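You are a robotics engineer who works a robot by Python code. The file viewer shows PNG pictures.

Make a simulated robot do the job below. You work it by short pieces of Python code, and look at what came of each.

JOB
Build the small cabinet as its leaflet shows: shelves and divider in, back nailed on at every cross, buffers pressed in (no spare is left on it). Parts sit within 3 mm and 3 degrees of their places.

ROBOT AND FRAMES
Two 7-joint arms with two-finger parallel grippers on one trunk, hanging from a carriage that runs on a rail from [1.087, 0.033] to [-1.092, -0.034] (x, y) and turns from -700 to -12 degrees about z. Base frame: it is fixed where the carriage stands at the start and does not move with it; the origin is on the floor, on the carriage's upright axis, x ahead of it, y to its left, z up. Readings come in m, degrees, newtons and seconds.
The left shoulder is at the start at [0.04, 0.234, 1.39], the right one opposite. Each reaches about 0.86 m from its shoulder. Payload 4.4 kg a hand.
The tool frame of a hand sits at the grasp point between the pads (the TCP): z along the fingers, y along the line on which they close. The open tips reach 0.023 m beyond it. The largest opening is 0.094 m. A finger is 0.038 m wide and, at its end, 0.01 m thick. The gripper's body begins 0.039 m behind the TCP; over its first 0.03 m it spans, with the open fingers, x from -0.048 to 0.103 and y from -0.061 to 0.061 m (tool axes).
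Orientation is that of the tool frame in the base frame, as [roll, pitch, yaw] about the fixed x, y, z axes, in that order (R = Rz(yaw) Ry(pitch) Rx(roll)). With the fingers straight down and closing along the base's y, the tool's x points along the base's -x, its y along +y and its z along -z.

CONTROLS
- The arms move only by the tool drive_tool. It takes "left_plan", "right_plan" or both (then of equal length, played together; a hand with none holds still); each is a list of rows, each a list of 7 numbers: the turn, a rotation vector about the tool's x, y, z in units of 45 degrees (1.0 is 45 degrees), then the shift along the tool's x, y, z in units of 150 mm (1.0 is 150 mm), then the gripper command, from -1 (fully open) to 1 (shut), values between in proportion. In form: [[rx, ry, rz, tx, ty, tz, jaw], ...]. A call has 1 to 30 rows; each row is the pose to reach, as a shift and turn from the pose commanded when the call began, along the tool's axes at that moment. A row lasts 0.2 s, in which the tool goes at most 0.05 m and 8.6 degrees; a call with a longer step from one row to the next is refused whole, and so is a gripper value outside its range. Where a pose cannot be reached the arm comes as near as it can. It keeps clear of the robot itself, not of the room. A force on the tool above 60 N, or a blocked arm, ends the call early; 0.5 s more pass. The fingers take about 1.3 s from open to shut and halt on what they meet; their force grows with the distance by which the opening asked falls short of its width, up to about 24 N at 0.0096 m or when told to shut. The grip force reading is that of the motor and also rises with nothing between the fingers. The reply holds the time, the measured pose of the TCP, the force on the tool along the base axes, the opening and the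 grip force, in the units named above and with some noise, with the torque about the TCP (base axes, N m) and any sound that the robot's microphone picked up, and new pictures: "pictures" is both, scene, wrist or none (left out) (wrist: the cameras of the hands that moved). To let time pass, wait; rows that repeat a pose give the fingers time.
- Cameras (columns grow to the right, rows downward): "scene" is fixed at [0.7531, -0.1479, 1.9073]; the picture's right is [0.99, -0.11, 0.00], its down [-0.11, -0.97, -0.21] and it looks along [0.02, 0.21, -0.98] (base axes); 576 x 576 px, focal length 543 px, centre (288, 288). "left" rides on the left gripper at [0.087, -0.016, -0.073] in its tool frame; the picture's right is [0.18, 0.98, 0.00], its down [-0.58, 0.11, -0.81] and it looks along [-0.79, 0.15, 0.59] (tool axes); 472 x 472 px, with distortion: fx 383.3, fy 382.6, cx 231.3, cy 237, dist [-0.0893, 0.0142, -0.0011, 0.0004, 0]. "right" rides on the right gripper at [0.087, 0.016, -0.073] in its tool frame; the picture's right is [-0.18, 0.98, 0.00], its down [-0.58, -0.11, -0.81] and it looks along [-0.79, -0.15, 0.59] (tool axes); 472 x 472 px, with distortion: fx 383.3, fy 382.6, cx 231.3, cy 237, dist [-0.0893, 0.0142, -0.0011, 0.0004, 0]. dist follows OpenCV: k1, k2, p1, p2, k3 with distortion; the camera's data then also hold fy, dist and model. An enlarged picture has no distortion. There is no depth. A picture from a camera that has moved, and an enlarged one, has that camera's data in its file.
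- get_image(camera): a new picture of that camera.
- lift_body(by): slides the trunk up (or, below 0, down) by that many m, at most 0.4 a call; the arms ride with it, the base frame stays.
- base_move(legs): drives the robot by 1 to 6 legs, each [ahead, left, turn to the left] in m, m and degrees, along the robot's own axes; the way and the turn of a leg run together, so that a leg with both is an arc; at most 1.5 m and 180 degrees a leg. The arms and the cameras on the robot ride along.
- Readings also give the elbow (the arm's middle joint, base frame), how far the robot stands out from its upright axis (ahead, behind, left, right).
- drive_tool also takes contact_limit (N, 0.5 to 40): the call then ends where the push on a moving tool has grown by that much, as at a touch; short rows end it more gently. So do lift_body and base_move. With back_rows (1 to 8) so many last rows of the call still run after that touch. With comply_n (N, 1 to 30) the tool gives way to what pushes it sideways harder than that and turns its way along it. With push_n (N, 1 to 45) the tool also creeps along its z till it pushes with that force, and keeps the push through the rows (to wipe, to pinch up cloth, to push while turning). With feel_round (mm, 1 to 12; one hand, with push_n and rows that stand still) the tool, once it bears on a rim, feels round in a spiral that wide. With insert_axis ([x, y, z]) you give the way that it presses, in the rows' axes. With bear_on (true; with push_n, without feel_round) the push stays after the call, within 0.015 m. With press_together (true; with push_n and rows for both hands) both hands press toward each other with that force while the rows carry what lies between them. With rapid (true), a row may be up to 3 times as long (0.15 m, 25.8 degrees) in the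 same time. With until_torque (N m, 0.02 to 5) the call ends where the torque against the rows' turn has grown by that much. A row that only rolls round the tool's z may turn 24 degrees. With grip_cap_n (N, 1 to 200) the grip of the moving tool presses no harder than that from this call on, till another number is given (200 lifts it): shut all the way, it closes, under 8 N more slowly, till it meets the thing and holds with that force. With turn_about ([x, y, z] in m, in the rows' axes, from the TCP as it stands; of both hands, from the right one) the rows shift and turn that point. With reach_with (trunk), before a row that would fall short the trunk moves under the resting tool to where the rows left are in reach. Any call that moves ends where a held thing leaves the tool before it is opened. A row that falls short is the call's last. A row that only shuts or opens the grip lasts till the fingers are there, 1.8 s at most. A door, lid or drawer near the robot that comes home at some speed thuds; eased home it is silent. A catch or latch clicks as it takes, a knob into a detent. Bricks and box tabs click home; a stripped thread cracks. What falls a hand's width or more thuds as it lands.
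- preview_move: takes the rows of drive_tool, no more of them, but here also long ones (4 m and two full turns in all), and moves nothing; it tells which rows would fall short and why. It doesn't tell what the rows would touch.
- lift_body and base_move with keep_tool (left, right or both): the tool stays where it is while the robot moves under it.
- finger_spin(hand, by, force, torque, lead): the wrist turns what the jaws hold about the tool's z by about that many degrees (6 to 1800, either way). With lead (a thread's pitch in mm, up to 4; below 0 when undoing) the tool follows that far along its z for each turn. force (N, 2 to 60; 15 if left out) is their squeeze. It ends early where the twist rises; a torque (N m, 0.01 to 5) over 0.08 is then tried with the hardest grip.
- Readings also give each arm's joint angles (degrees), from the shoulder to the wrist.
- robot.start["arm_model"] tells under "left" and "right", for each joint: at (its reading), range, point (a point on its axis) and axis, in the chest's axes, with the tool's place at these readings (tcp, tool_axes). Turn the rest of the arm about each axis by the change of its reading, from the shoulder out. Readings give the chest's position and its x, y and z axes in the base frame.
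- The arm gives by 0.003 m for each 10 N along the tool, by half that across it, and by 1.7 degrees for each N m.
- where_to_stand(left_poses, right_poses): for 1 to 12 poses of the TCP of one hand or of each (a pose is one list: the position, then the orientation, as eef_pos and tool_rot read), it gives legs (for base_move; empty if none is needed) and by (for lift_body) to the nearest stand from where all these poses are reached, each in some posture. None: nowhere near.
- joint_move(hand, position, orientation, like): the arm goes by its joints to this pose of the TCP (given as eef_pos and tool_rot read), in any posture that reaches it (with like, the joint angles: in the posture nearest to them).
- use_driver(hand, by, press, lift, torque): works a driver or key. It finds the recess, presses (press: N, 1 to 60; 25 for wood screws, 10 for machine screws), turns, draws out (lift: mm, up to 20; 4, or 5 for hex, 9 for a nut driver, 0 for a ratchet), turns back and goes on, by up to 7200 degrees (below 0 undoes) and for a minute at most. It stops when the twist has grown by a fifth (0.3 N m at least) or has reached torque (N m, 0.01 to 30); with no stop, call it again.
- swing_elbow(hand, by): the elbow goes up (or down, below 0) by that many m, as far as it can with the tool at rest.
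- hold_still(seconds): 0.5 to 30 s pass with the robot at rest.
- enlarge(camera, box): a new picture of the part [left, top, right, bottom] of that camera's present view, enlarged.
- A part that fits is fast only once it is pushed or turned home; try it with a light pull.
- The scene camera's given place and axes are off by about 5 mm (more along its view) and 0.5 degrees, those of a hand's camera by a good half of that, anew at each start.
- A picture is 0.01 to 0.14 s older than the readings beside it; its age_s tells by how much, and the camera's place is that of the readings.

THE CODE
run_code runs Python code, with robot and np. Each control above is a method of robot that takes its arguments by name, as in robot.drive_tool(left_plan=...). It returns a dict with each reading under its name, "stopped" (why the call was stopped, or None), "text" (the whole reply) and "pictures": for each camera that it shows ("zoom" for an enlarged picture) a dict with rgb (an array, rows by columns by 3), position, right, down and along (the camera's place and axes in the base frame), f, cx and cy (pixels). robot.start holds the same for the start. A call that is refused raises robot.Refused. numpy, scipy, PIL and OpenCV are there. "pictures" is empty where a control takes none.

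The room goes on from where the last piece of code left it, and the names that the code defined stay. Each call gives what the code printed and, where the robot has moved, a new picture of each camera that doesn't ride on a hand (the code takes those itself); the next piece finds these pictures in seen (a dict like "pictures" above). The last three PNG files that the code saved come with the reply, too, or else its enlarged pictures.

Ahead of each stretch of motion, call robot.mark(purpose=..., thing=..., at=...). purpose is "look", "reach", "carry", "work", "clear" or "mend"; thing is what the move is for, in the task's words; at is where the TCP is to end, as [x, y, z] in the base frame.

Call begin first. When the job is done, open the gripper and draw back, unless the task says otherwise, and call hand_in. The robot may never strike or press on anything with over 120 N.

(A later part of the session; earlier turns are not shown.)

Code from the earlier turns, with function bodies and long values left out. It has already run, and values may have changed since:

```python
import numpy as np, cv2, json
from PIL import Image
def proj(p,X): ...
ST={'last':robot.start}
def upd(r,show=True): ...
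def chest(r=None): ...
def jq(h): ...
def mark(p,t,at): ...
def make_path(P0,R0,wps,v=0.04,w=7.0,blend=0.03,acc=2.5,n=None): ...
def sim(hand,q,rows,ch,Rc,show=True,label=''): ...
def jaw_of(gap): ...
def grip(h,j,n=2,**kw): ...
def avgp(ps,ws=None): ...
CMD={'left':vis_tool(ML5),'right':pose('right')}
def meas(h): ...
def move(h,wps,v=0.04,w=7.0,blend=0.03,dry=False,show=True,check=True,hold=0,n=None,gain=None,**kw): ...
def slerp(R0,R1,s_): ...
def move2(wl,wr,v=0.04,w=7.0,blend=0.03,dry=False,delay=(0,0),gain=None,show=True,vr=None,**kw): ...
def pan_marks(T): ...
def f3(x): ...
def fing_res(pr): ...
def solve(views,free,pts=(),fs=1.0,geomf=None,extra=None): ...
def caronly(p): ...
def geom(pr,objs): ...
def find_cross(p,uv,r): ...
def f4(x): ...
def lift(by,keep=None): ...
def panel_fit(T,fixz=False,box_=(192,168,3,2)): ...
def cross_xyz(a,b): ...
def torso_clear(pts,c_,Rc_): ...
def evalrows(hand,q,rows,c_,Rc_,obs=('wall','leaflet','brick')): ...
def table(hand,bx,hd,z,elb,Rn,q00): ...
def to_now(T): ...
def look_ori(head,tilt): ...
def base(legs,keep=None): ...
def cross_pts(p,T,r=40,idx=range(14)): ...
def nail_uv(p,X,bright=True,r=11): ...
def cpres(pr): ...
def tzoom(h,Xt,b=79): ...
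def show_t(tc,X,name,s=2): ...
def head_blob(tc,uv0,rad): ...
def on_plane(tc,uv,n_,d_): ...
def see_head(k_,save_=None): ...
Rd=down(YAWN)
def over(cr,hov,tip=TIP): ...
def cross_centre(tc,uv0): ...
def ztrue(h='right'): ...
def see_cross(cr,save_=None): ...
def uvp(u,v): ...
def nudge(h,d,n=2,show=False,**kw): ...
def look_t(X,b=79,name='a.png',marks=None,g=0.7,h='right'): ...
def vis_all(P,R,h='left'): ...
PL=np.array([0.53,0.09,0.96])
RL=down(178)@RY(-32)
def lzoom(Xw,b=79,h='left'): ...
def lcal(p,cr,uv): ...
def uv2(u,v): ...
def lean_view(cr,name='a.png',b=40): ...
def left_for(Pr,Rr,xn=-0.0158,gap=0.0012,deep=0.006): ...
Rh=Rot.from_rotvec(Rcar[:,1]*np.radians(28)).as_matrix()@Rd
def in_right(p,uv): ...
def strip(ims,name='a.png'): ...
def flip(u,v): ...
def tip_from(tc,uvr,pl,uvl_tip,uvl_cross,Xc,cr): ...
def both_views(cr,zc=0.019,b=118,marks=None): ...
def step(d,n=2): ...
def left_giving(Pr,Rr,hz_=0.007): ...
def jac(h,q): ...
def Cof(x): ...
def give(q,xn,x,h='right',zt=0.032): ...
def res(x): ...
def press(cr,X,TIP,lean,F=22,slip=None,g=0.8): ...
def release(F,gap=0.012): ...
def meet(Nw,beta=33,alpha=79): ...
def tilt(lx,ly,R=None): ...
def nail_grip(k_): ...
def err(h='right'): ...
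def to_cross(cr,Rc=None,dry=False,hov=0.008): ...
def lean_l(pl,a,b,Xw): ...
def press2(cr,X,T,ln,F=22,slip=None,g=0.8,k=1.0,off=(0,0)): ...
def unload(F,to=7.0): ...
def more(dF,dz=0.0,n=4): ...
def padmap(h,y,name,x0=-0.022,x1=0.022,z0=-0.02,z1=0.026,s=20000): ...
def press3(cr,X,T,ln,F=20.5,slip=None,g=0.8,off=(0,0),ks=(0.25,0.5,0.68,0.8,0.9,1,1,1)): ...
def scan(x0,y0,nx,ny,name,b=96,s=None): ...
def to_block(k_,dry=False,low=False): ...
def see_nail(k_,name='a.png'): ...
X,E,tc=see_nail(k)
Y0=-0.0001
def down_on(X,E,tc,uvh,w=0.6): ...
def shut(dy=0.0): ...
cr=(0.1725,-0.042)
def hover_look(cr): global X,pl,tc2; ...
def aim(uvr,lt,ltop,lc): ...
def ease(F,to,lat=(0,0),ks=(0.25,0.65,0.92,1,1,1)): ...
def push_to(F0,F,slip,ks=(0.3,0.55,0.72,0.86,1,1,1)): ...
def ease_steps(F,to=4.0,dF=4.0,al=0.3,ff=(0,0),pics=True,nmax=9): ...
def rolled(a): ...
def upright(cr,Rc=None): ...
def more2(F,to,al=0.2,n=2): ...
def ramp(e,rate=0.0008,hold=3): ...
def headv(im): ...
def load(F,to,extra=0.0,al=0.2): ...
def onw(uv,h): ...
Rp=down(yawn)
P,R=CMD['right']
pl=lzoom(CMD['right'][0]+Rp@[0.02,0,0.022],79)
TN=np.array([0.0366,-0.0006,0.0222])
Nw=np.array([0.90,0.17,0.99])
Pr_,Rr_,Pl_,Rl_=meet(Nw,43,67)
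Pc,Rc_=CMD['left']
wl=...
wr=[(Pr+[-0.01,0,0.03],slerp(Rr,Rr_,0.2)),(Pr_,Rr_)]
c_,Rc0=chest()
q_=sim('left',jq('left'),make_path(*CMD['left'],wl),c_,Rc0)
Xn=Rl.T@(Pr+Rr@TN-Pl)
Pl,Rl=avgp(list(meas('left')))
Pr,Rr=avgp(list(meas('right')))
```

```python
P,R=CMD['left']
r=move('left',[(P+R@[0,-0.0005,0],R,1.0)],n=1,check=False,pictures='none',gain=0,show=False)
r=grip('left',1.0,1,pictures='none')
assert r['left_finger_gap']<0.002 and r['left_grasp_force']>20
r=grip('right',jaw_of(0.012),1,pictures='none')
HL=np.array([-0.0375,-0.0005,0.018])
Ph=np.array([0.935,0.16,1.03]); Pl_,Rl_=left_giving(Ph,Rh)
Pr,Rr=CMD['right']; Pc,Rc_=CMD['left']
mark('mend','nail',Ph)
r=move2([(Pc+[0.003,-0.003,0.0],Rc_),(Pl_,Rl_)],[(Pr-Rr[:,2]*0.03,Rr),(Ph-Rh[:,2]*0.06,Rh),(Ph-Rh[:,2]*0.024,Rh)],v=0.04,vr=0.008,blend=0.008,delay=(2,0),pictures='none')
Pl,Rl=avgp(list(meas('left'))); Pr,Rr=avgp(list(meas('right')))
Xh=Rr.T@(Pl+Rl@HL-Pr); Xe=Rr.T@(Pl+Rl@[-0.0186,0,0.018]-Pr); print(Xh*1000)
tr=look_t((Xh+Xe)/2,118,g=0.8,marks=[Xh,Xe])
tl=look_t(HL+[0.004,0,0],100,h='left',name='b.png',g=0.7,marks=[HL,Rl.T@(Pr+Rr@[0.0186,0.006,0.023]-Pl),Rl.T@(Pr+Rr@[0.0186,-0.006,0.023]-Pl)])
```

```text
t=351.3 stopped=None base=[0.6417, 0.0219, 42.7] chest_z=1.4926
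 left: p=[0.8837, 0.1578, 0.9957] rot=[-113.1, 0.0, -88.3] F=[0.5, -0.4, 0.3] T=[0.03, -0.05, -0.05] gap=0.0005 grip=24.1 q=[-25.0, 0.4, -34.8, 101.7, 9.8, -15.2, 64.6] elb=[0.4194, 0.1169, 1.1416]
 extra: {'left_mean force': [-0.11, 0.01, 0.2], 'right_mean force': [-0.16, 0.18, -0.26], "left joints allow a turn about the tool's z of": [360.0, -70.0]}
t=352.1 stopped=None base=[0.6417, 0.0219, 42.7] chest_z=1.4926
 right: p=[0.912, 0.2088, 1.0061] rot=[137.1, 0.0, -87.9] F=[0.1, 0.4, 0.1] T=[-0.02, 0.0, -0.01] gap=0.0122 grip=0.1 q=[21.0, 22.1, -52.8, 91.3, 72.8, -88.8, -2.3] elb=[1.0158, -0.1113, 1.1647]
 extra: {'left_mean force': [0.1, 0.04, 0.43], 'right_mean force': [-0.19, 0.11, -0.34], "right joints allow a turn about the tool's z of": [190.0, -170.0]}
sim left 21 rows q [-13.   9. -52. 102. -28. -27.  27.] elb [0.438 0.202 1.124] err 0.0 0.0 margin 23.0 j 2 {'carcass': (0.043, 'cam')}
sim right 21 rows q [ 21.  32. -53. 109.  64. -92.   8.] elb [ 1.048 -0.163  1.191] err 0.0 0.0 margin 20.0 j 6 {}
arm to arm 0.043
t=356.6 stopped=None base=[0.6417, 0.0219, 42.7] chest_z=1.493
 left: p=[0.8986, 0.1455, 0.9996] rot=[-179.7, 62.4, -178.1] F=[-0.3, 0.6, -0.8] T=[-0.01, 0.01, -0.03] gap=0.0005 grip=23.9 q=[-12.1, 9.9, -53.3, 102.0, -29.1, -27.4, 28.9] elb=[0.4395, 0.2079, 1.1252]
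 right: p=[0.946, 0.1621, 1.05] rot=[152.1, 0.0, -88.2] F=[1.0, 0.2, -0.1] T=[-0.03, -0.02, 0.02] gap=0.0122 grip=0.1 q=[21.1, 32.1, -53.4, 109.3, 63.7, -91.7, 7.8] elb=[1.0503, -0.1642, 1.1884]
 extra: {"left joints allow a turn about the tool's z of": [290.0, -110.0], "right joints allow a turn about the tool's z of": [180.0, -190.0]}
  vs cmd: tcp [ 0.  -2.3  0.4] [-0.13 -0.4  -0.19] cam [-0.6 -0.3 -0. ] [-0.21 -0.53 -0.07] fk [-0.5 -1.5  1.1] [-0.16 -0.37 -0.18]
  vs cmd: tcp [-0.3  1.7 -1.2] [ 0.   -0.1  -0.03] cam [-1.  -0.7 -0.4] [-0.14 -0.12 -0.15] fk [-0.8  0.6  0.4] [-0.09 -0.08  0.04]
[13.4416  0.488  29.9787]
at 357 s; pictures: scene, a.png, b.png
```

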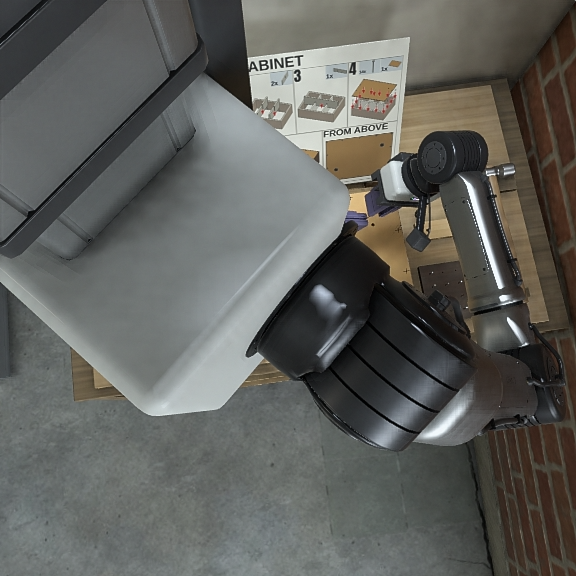

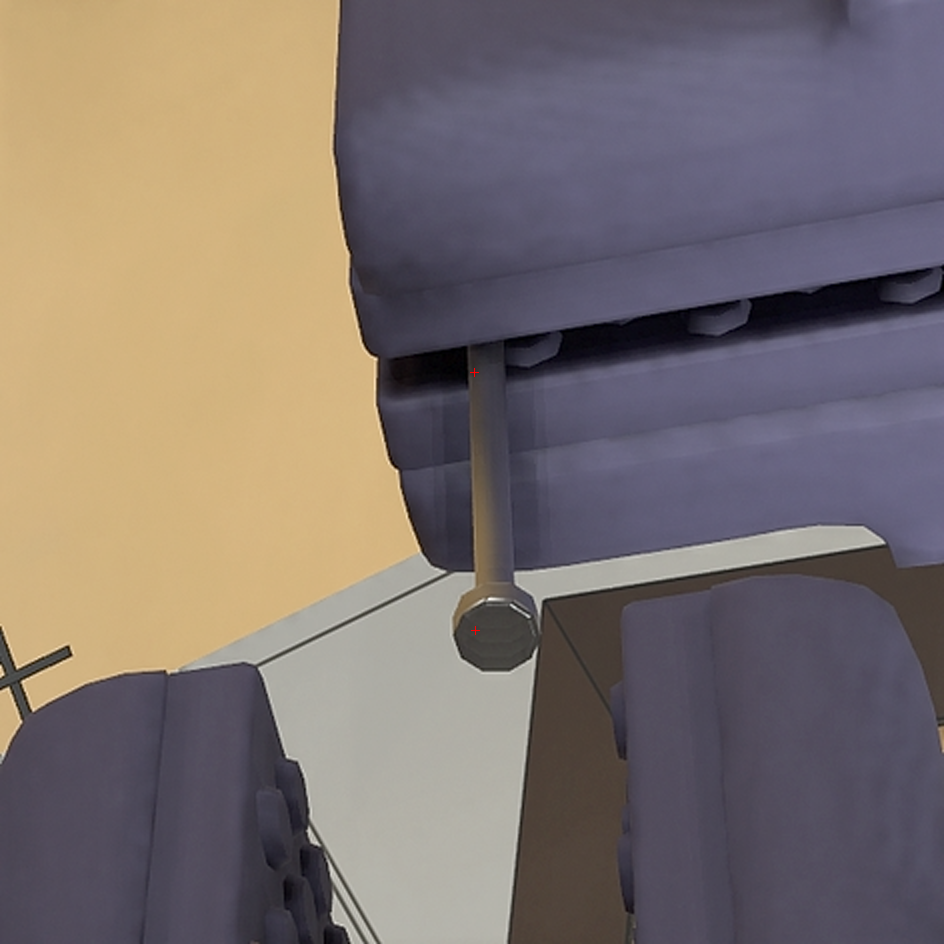

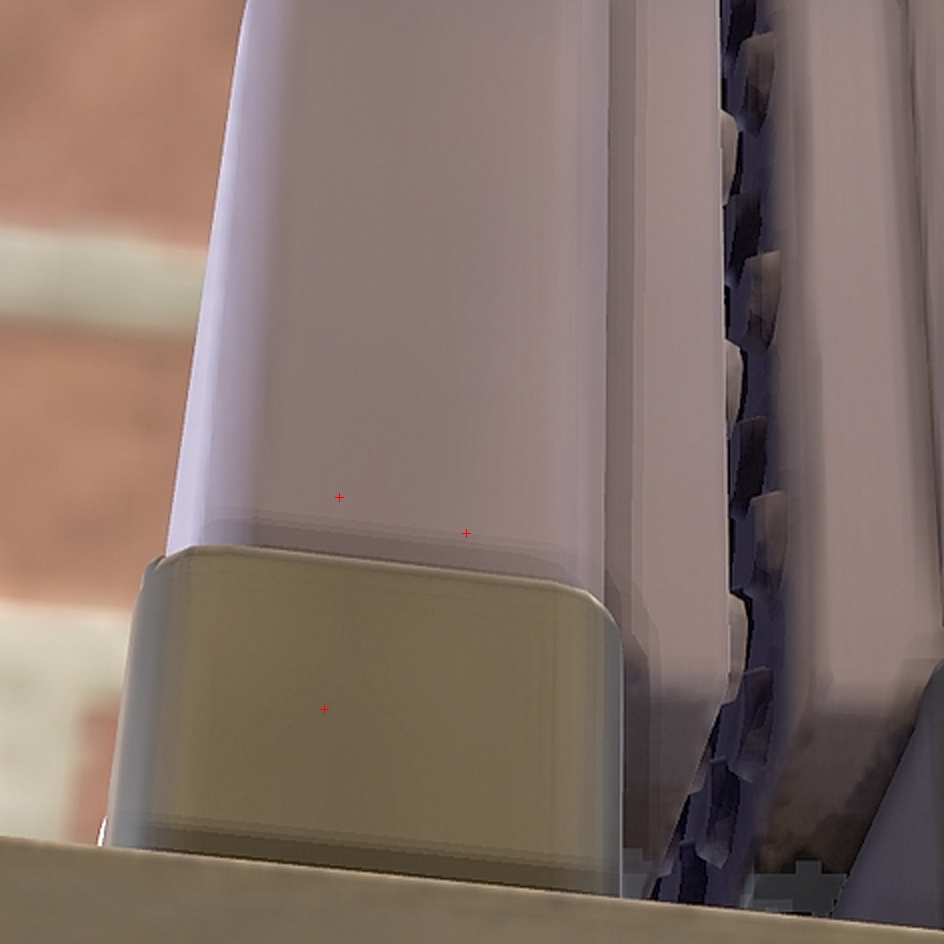

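```python
Xs=on_plane(tr,uv2(497,635),np.array([0,0,1.]),0.0310); print(Xs*1000)
d=(Xs-[0.0132,-0.0001,0.0132])*1000
r=nudge('right',d,n=3,hold=1,show=False)
Pl,Rl=avgp(list(meas('left'))); Pr,Rr=avgp(list(meas('right'))); print(Rr.T@(Pl+Rl@HL-Pr)*1000)
tr=look_t([0.0132,0,0.02],118,g=0.8,marks=[[0.0132,-0.0001,0.0132],[0.0132,-0.0001,0.032]])
```

```text
[12.3212  1.2011 31.    ]
[15.1539 -2.9063 13.1577]
at 358 s; pictures: scene, a.png
```

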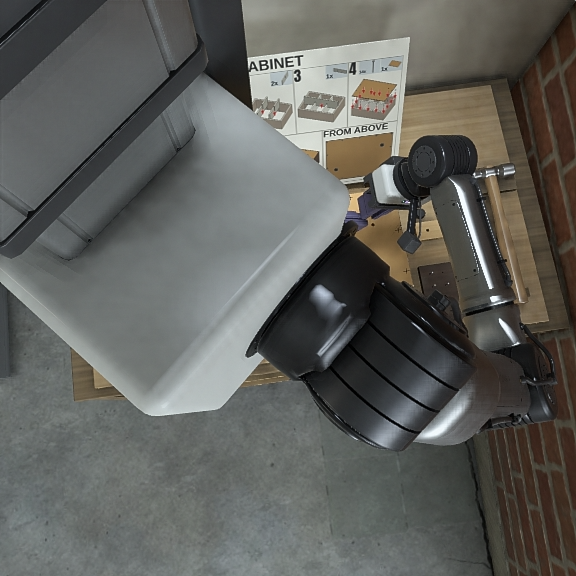

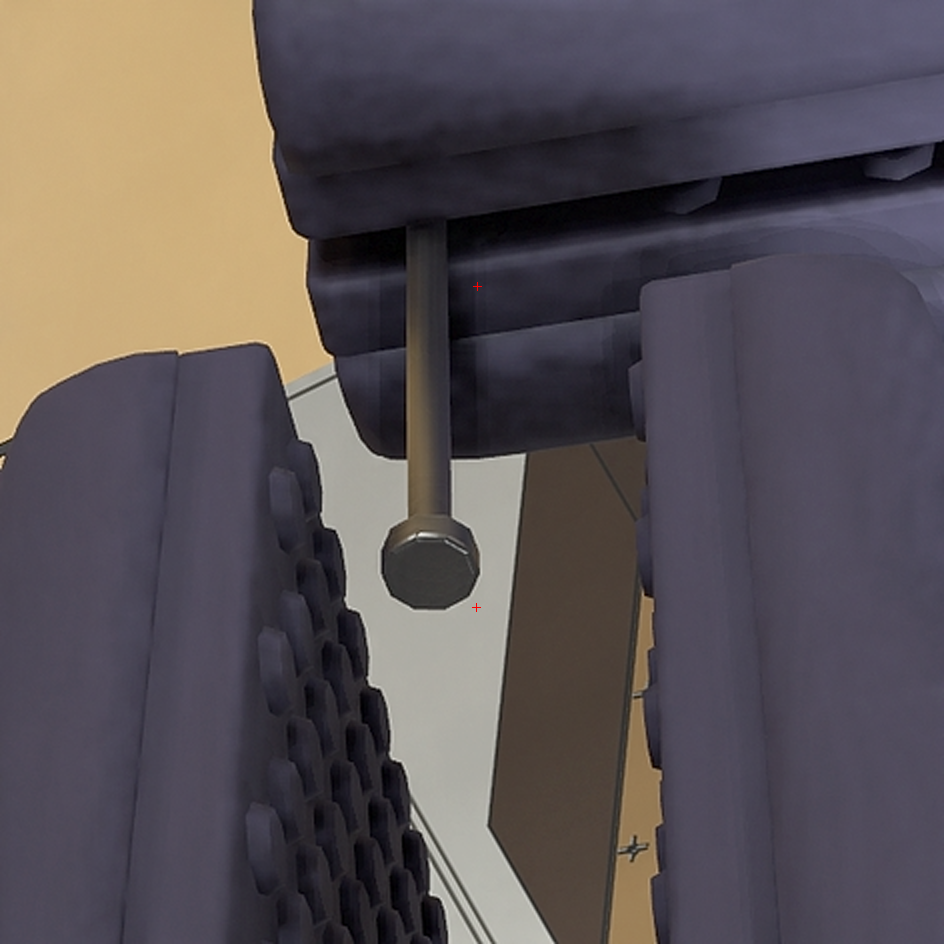

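```python
r=nudge('right',[0.9,-1.7,0.6],n=1,hold=2,show=False)
Pl,Rl=avgp(list(meas('left'))); Pr,Rr=avgp(list(meas('right'))); print(Rr.T@(Pl+Rl@HL-Pr)*1000)
tr=look_t([0.0132,0,0.02],118,g=0.8,marks=[[0.0132,-0.0001,0.0132],[0.0132,-0.0001,0.032]])
```

```text
[14.7498  0.1679 11.6541]
at 358 s; pictures: scene, a.png
```

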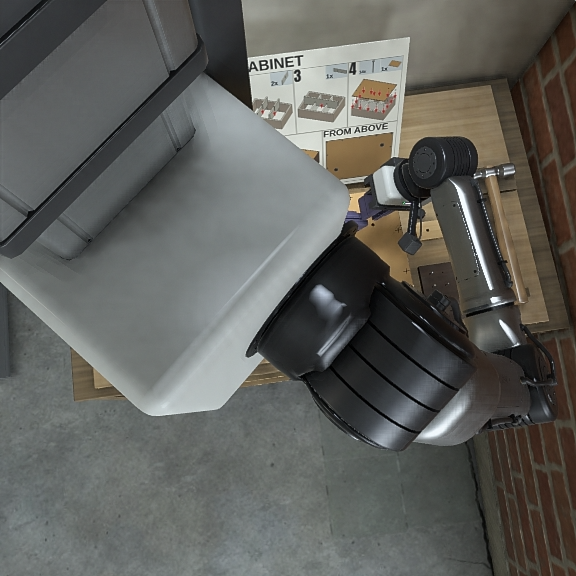

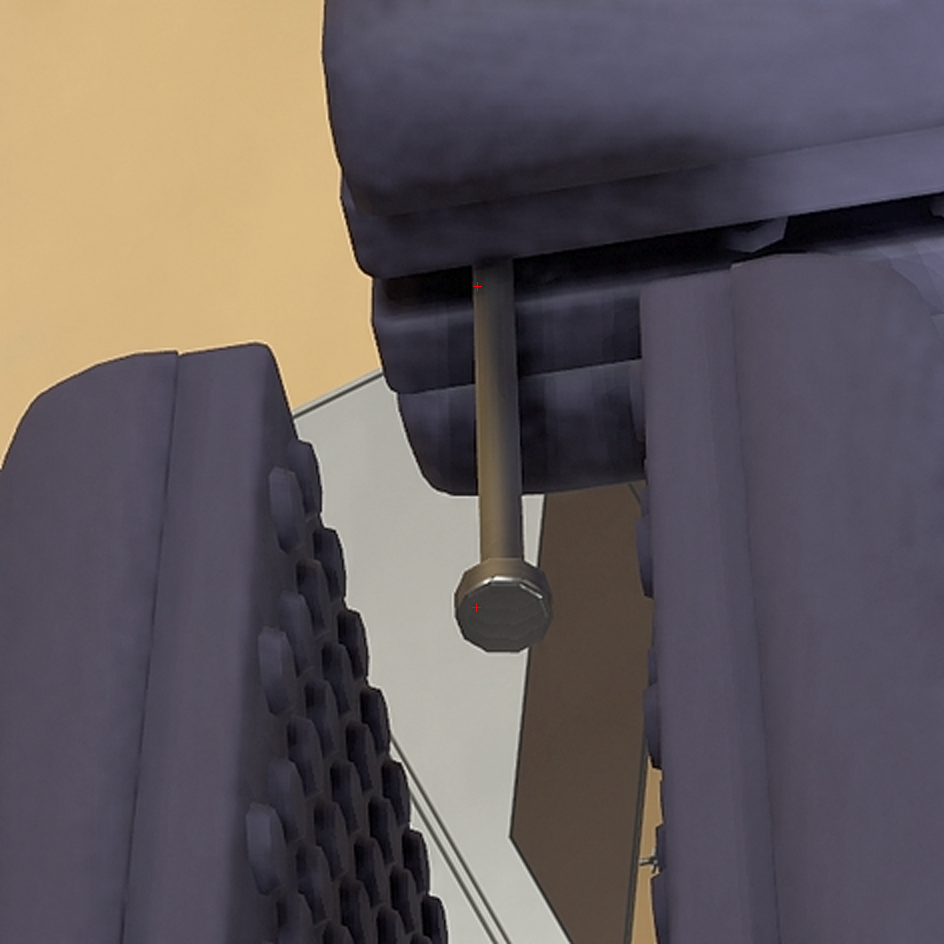

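```python
r=shut(0.7)
def in_pads(name='a.png'):
    tc=tzoom('right',np.array([0.012,0,0.02]),118); tc['rgb']=np.clip((tc['rgb']/255.)**0.7*255,0,255).astype(np.uint8)
    show_t(tc,[[x,Y0,z] for x in (0.011,0.013,0.015) for z in (0.0056,0.012)],name); print([ (x,z,(proj(tc,np.array([x,Y0,z]))[0]*2+1).round()) for x in (0.011,0.013,0.015) for z in (0.0056,0.012)]); return tc
tc=in_pads()
```

```text
shut 0.0021 24.2 [-0.2, 0.3, -0.3]
[(0.011, 0.0056, array([480., 778.])), (0.011, 0.012, array([480., 651.])), (0.013, 0.0056, array([469., 737.])), (0.013, 0.012, array([470., 610.])), (0.015, 0.0056, array([459., 695.])), (0.015, 0.012, array([459., 568.]))]
at 359 s; pictures: scene, a.png
```

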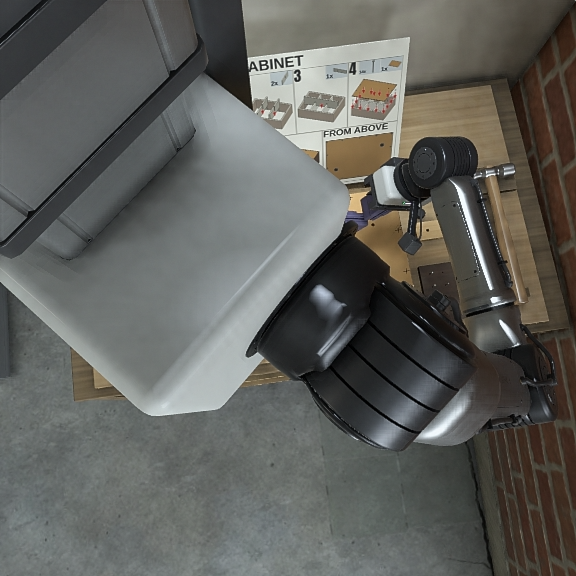

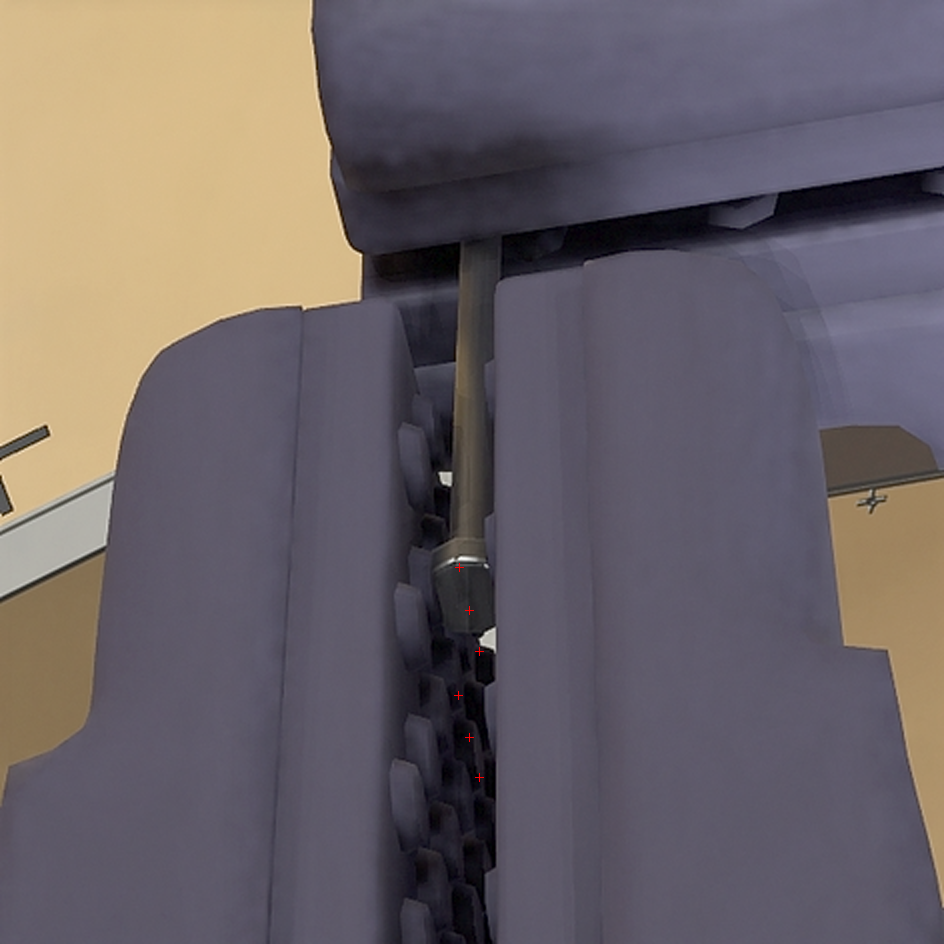

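```python
TIP=np.array([0.0128,0.0005,0.0389])
mark('carry','nail',over(cr,0.007,TIP))
r=grip('left',jaw_of(0.016),1,pictures='none')
Pl,Rl=CMD['left']; Pr,Rr=CMD['right']
r=move2([(Pl-Rl[:,2]*0.04,Rl,jaw_of(0.04)),(PL+[0.08,0,0.015],RL,-1.0),(PL,RL,-1.0)],[(Pr-Rr[:,2]*0.008+[0.012,0,0],Rr),(over(cr,0.05,TIP),Rd),(over(cr,0.007,TIP),Rd)],v=0.04,vr=0.025,blend=0.012,delay=(0,1),pictures='none',show=False,gain=0)
MK=[[0.013,0,0.0056],[0.013,0,0.0119],[0.012,0,0.0318]]
print('err',(err()*1000).round(1)); hover_look(cr)
```

```text
t=360.0 stopped=None base=[0.6417, 0.0219, 42.7] chest_z=1.493
 left: p=[0.8987, 0.1455, 0.9995] rot=[-179.7, 62.4, -178.1] F=[-0.2, 0.7, 0.0] T=[-0.02, 0.01, 0.0] gap=0.0156 grip=0.0 q=[-12.0, 9.9, -53.3, 102.0, -29.1, -27.4, 28.9] elb=[0.4395, 0.2079, 1.1252]
 extra: {'left_mean force': [-0.22, 0.47, -0.09], 'right_mean force': [-0.29, 0.12, -0.02], "left joints allow a turn about the tool's z of": [290.0, -110.0]}
err [ 1.2 -0.5  2.1]
cross in tool [12.2  2.1 44.4] expected [12.8  0.5 44.4] score 0.81
at 363 s; pictures: scene, b.png, a.png
```

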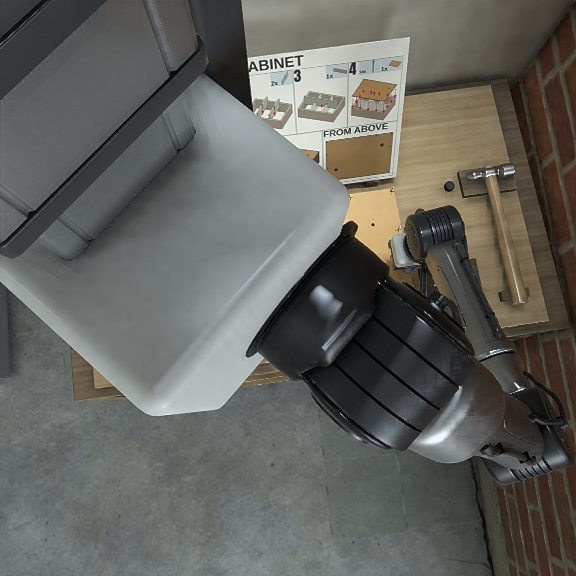

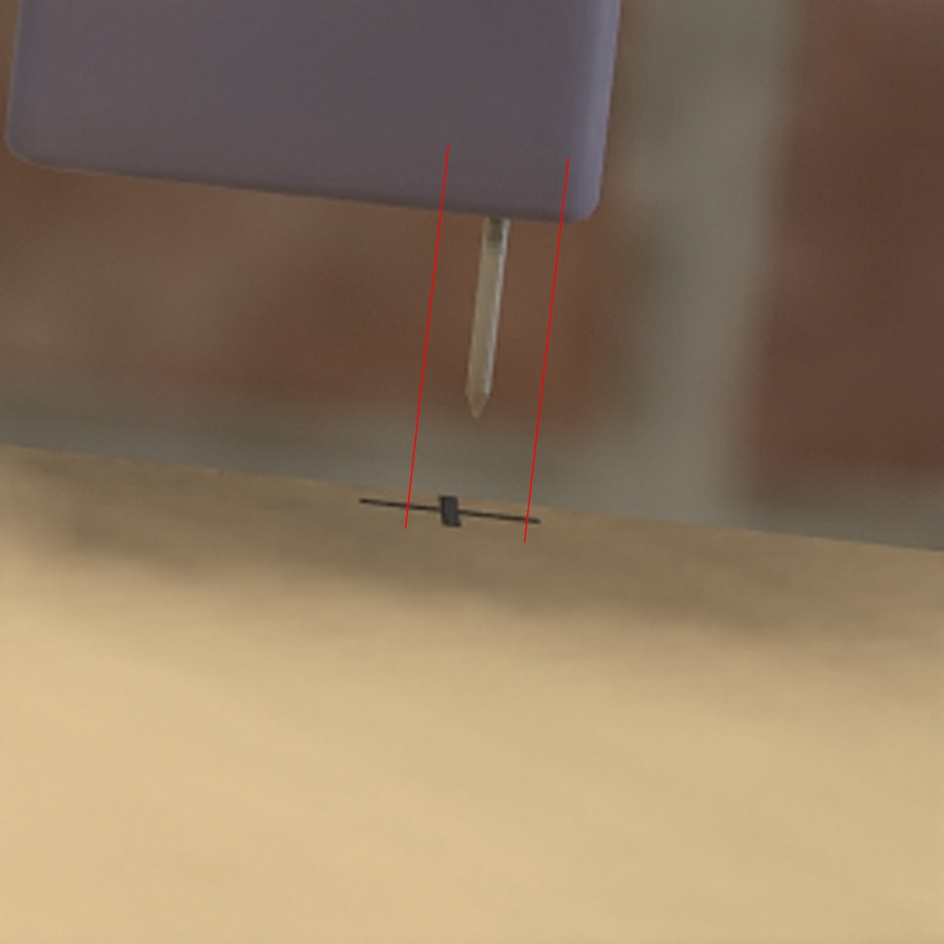

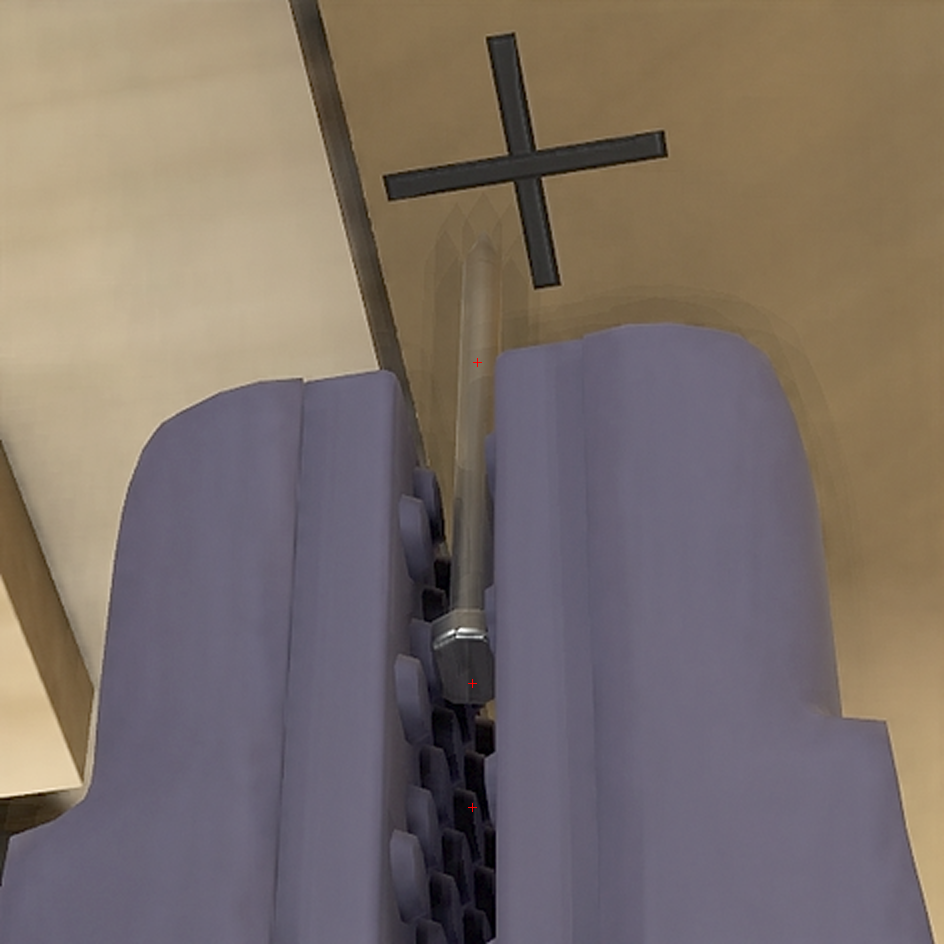

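```python
T_,lx=aim((484,232),(476,418),(497,220),(449,511))
r=press3(cr,X,T_,(0,np.radians(0.8)),F=16,slip=0.0,ks=(0.35,0.65,0.88,1,1,1))
ims=[both_views(cr,marks=MK)]; strip(ims); F=np.array(r['right_mean force']); print(headv(ims[0]))
```

```text
tip [13.45  0.54 38.17] cross [12.24  2.1  44.36] lean 0.4
press [-1.3  0.9 -6.2] 6.0 tilt [ 0.  -0.8  0. ] F [0.26, -0.01, 11.43] T [-0.15, -0.01, 0.01] p [1.0078, 0.0871, 0.9224] None {}
463
at 365 s; pictures: scene, a.png
```

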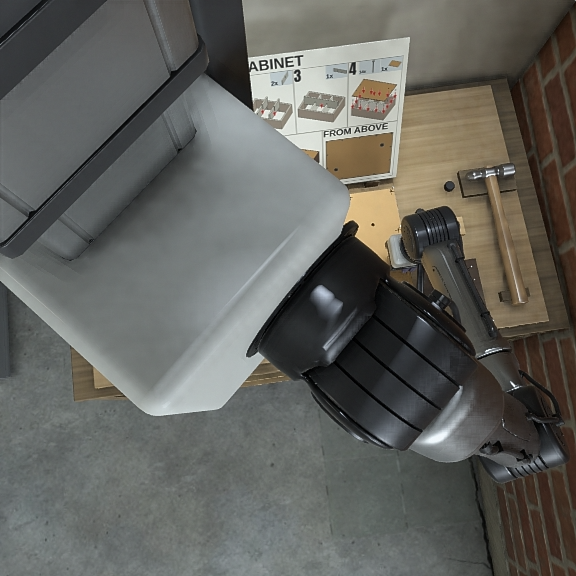

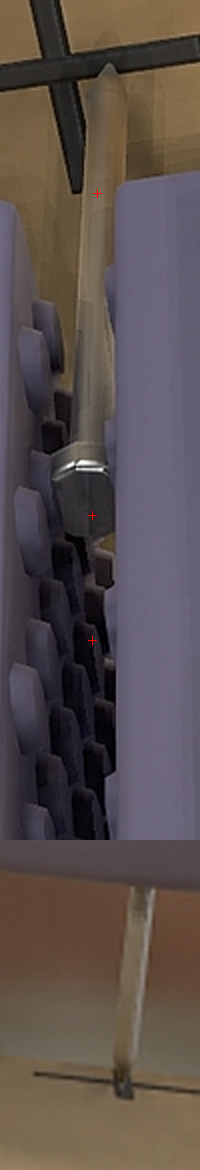

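```python
mark('work','nail',CMD['right'][0]+[0,0,0.003])
F=load(F,19,0.0008); strip(ims)
```

```text
[-0.66 -0.76 -3.66] F [-0.95  0.54 15.71] T [-0.21, 0.0, -0.02] z 0.9196 head 513
at 367 s; pictures: scene, a.png
```

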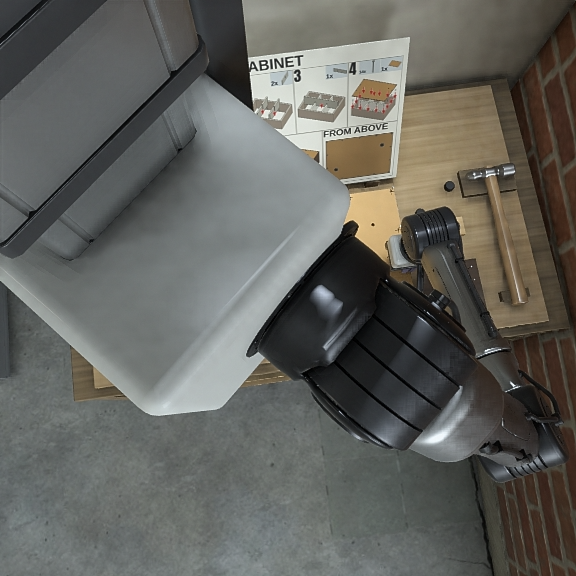

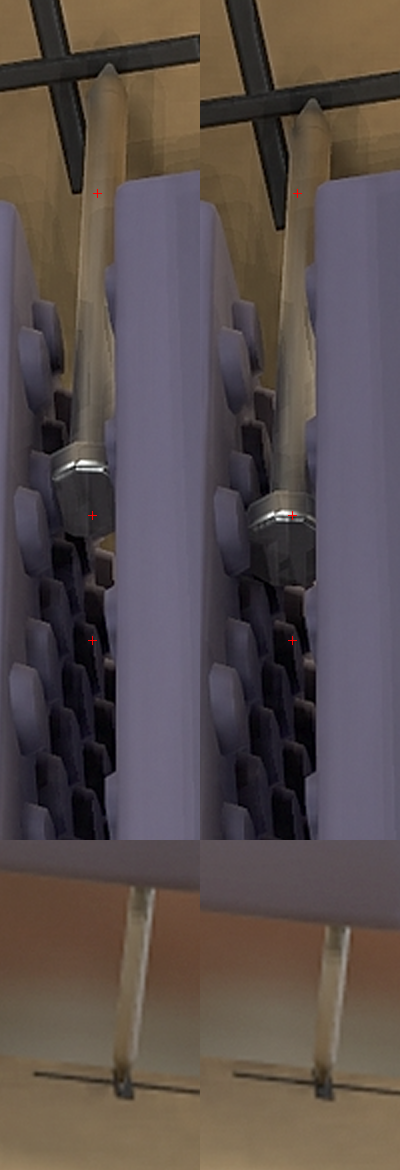

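```python
F=ramp(np.array([-0.0006,0.0,-0.0032]),rate=0.001); strip(ims)
```

```text
[-0.6  0.  -3.2] F [-0.75 -0.28 16.16] T [-0.23, 0.01, -0.02] z 0.9186 head 551
at 368 s; pictures: scene, a.png
```

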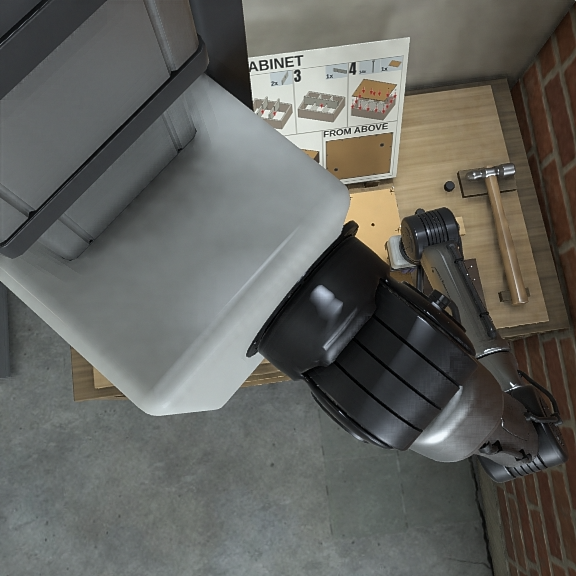

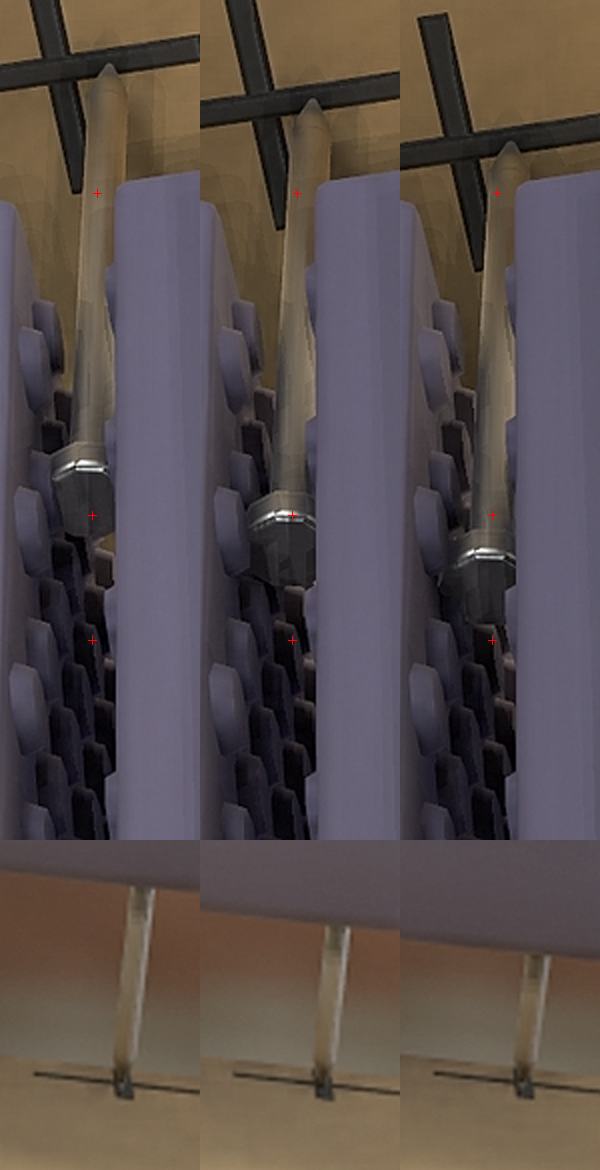

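```python
F=ramp(np.array([-0.0006,0.0,-0.002]),rate=0.0007); strip(ims[1:])
```

```text
[-0.6  0.  -2. ] F [-0.12 -0.09 17.11] T [-0.22, -0.01, -0.02] z 0.9162 head 592
at 370 s; pictures: scene, a.png
```

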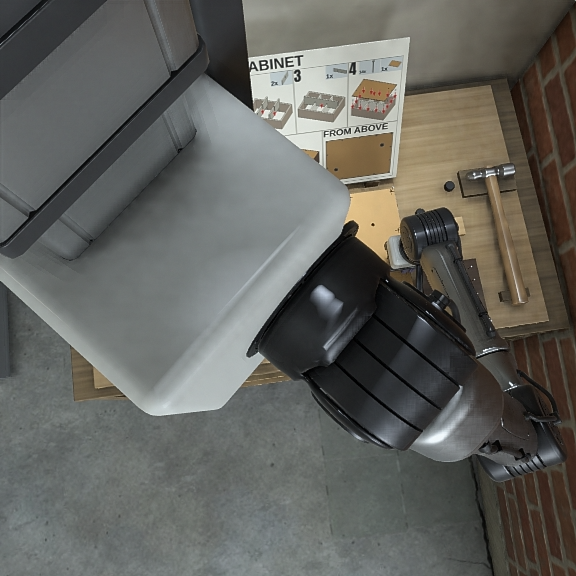

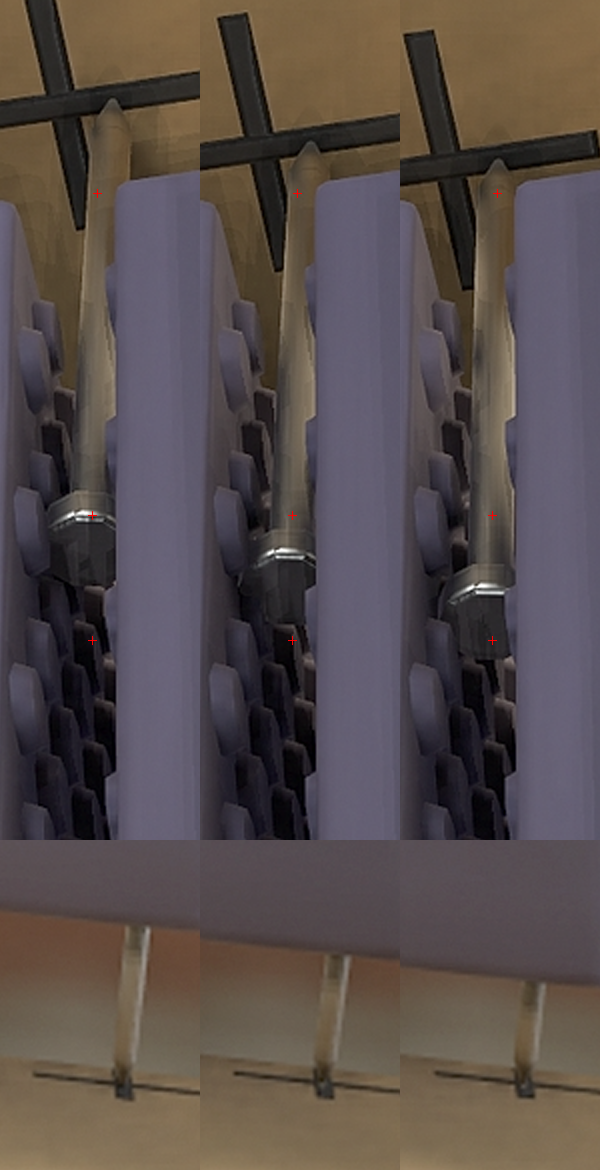

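```python
F=ramp(np.array([-0.0002,-0.0002,-0.0019]),rate=0.0006); strip(ims[2:])
```

```text
[-0.2 -0.2 -1.9] F [-0.02 -0.09 18.26] T [-0.26, -0.01, 0.02] z 0.9157 head 587
at 371 s; pictures: scene, a.png
```

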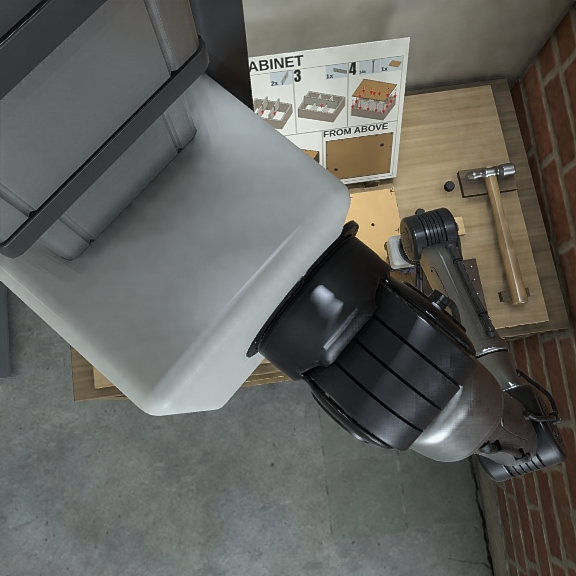

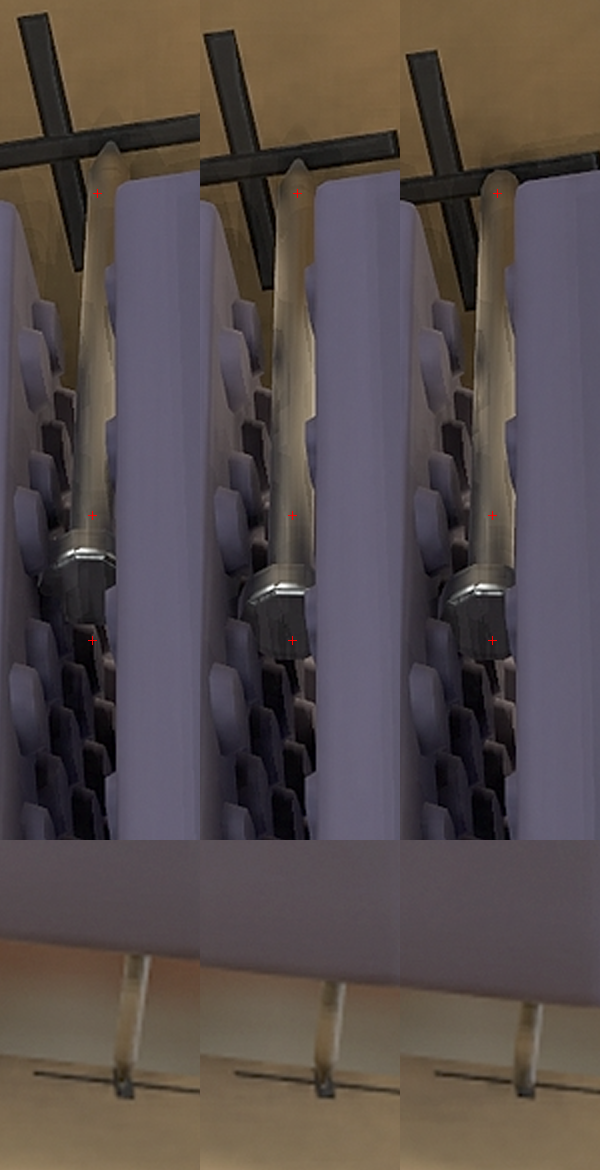

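```python
def ease_slow(F,to=3.5,chunk=6.0,al=0.2,ff=(0.00015,0.0001),rate=0.0006):
    h0=headv(ims[-1]); mark('clear','nail',CMD['right'][0]+[0,0,0.04])
    for i in range(9):
        d=min(chunk,F[2]-to) if i else min(4.0,F[2]-to)
        if d<1.0 and np.hypot(*F[:2])<0.65: break
        if d<1.0: d=0
        F=ramp(ST['gv']*d+np.r_[al*F[:2]*0.001+(np.array(ff) if i==0 else 0),0],rate=rate)
        if headv(ims[-1])>h0+14: print('POPPED'); break
    return F
F=load(F,25,0.0004)
if headv(ims[-1])<605: F=ease_slow(F)
strip(ims[4:])
```

```text
[-0.64 -0.69 -2.95] F [-0.69  0.39 24.56] T [-0.36, 0.04, -0.02] z 0.9137 head 589 
[0.39 0.58 1.51] F [-1.34  1.07 19.27] T [-0.24, 0.06, -0.01] z 0.9135 head 590 
[0.3  0.81 2.27] F [-0.19 -0.24 12.32] T [-0.19, 0.0, 0.01] z 0.9133 head 590 
[0.53 0.55 2.27] F [0.59 0.39 7.29] T [-0.1, -0.02, 0.01] z 0.9133 head 590 
[0.48 0.46 1.43] F [0.45 0.96 4.21] T [-0.04, 0.0, 0.0] z 0.9132 head 589 
[0.09 0.19 0.  ] F [0.58 0.89 2.29] T [0.03, -0.04, 0.04] z 0.9132 head 589 
[0.12 0.18 0.  ] F [0.   0.4  3.31] T [-0.05, 0.06, 0.03] z 0.9132 head 589
at 380 s; pictures: scene, a.png
```

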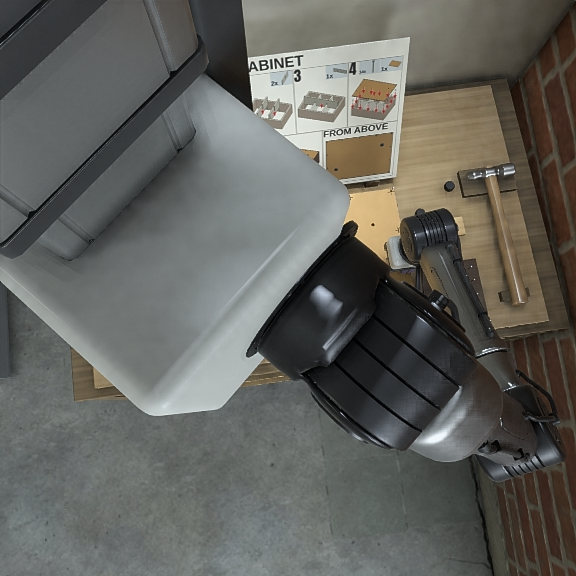

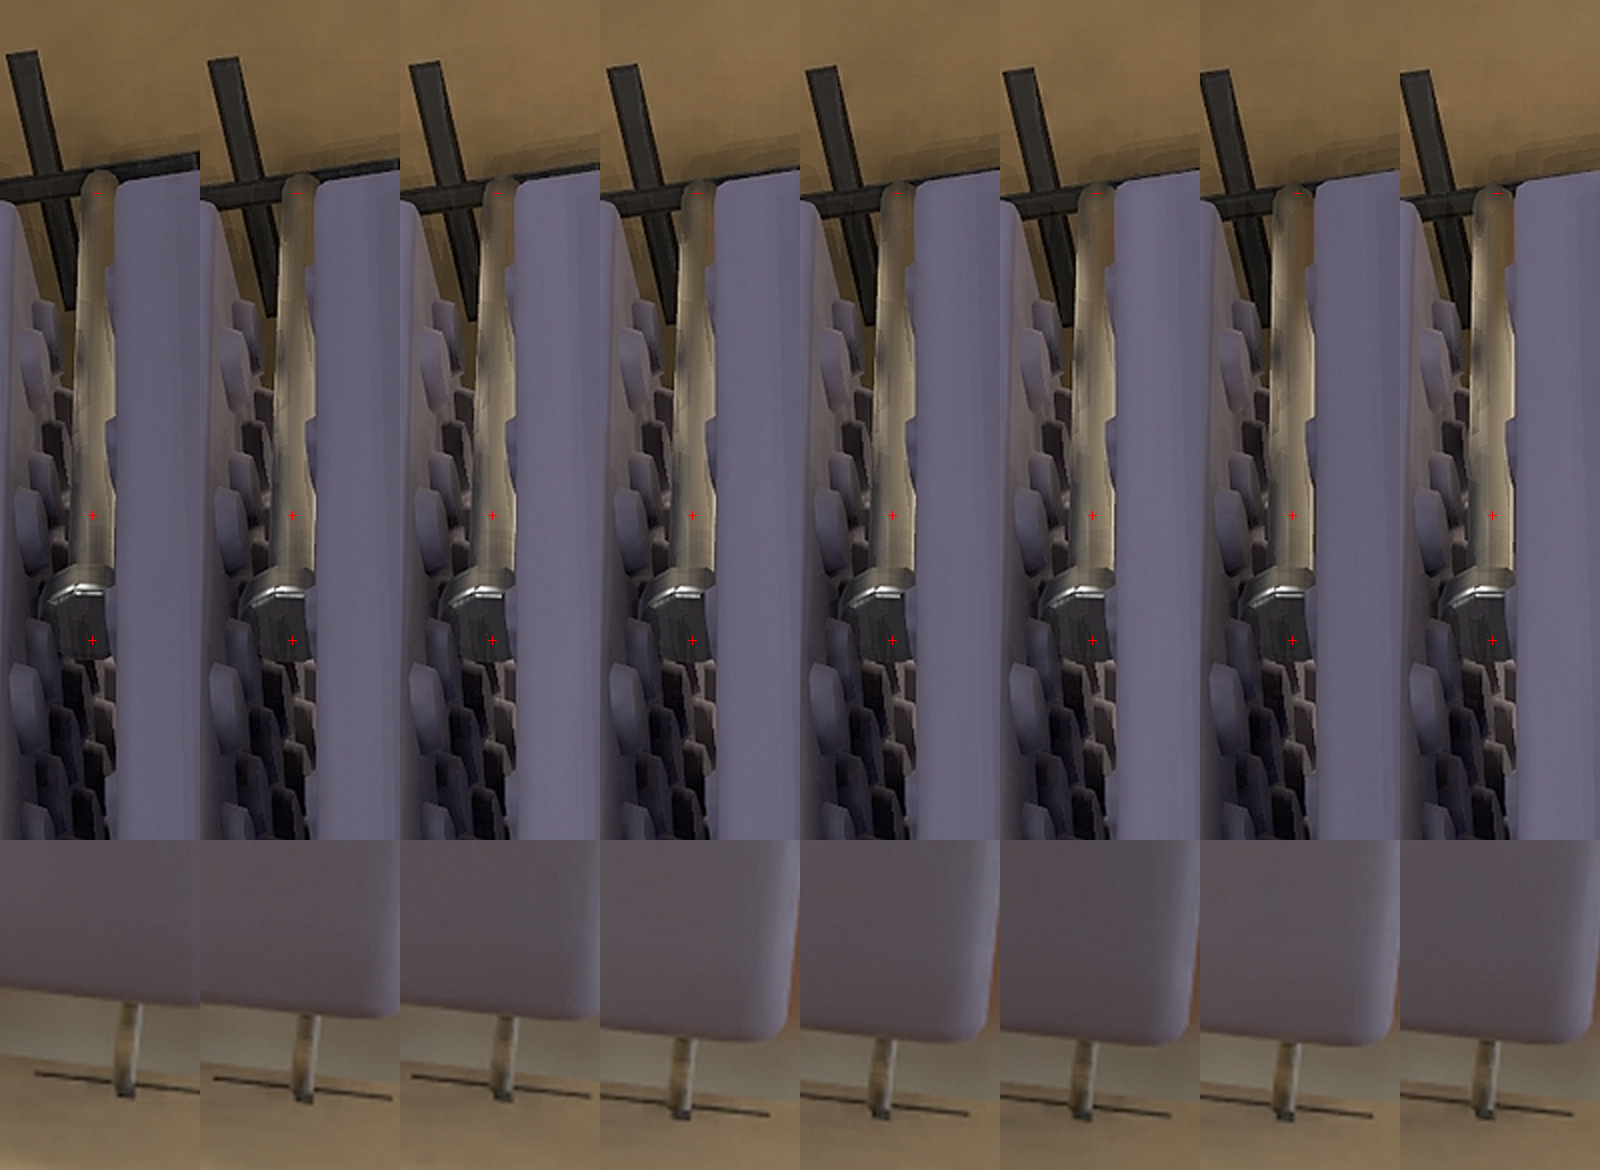

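```python
r=robot.drive_tool(right_plan=[[0,0,0,0,0,0,1]]*2,grip_cap_n=2,pictures='none'); upd(r,False); print(r['right_finger_gap'],r['right_grasp_force'],r['right_mean force'])
ims=[ims[-1],both_views(cr,marks=MK)]; strip(ims); print(headv(ims[0]),headv(ims[1]))
```

```text
0.0028 3.3 [0.3, 0.31, 3.43]
589 587
at 381 s; pictures: scene, a.png
```

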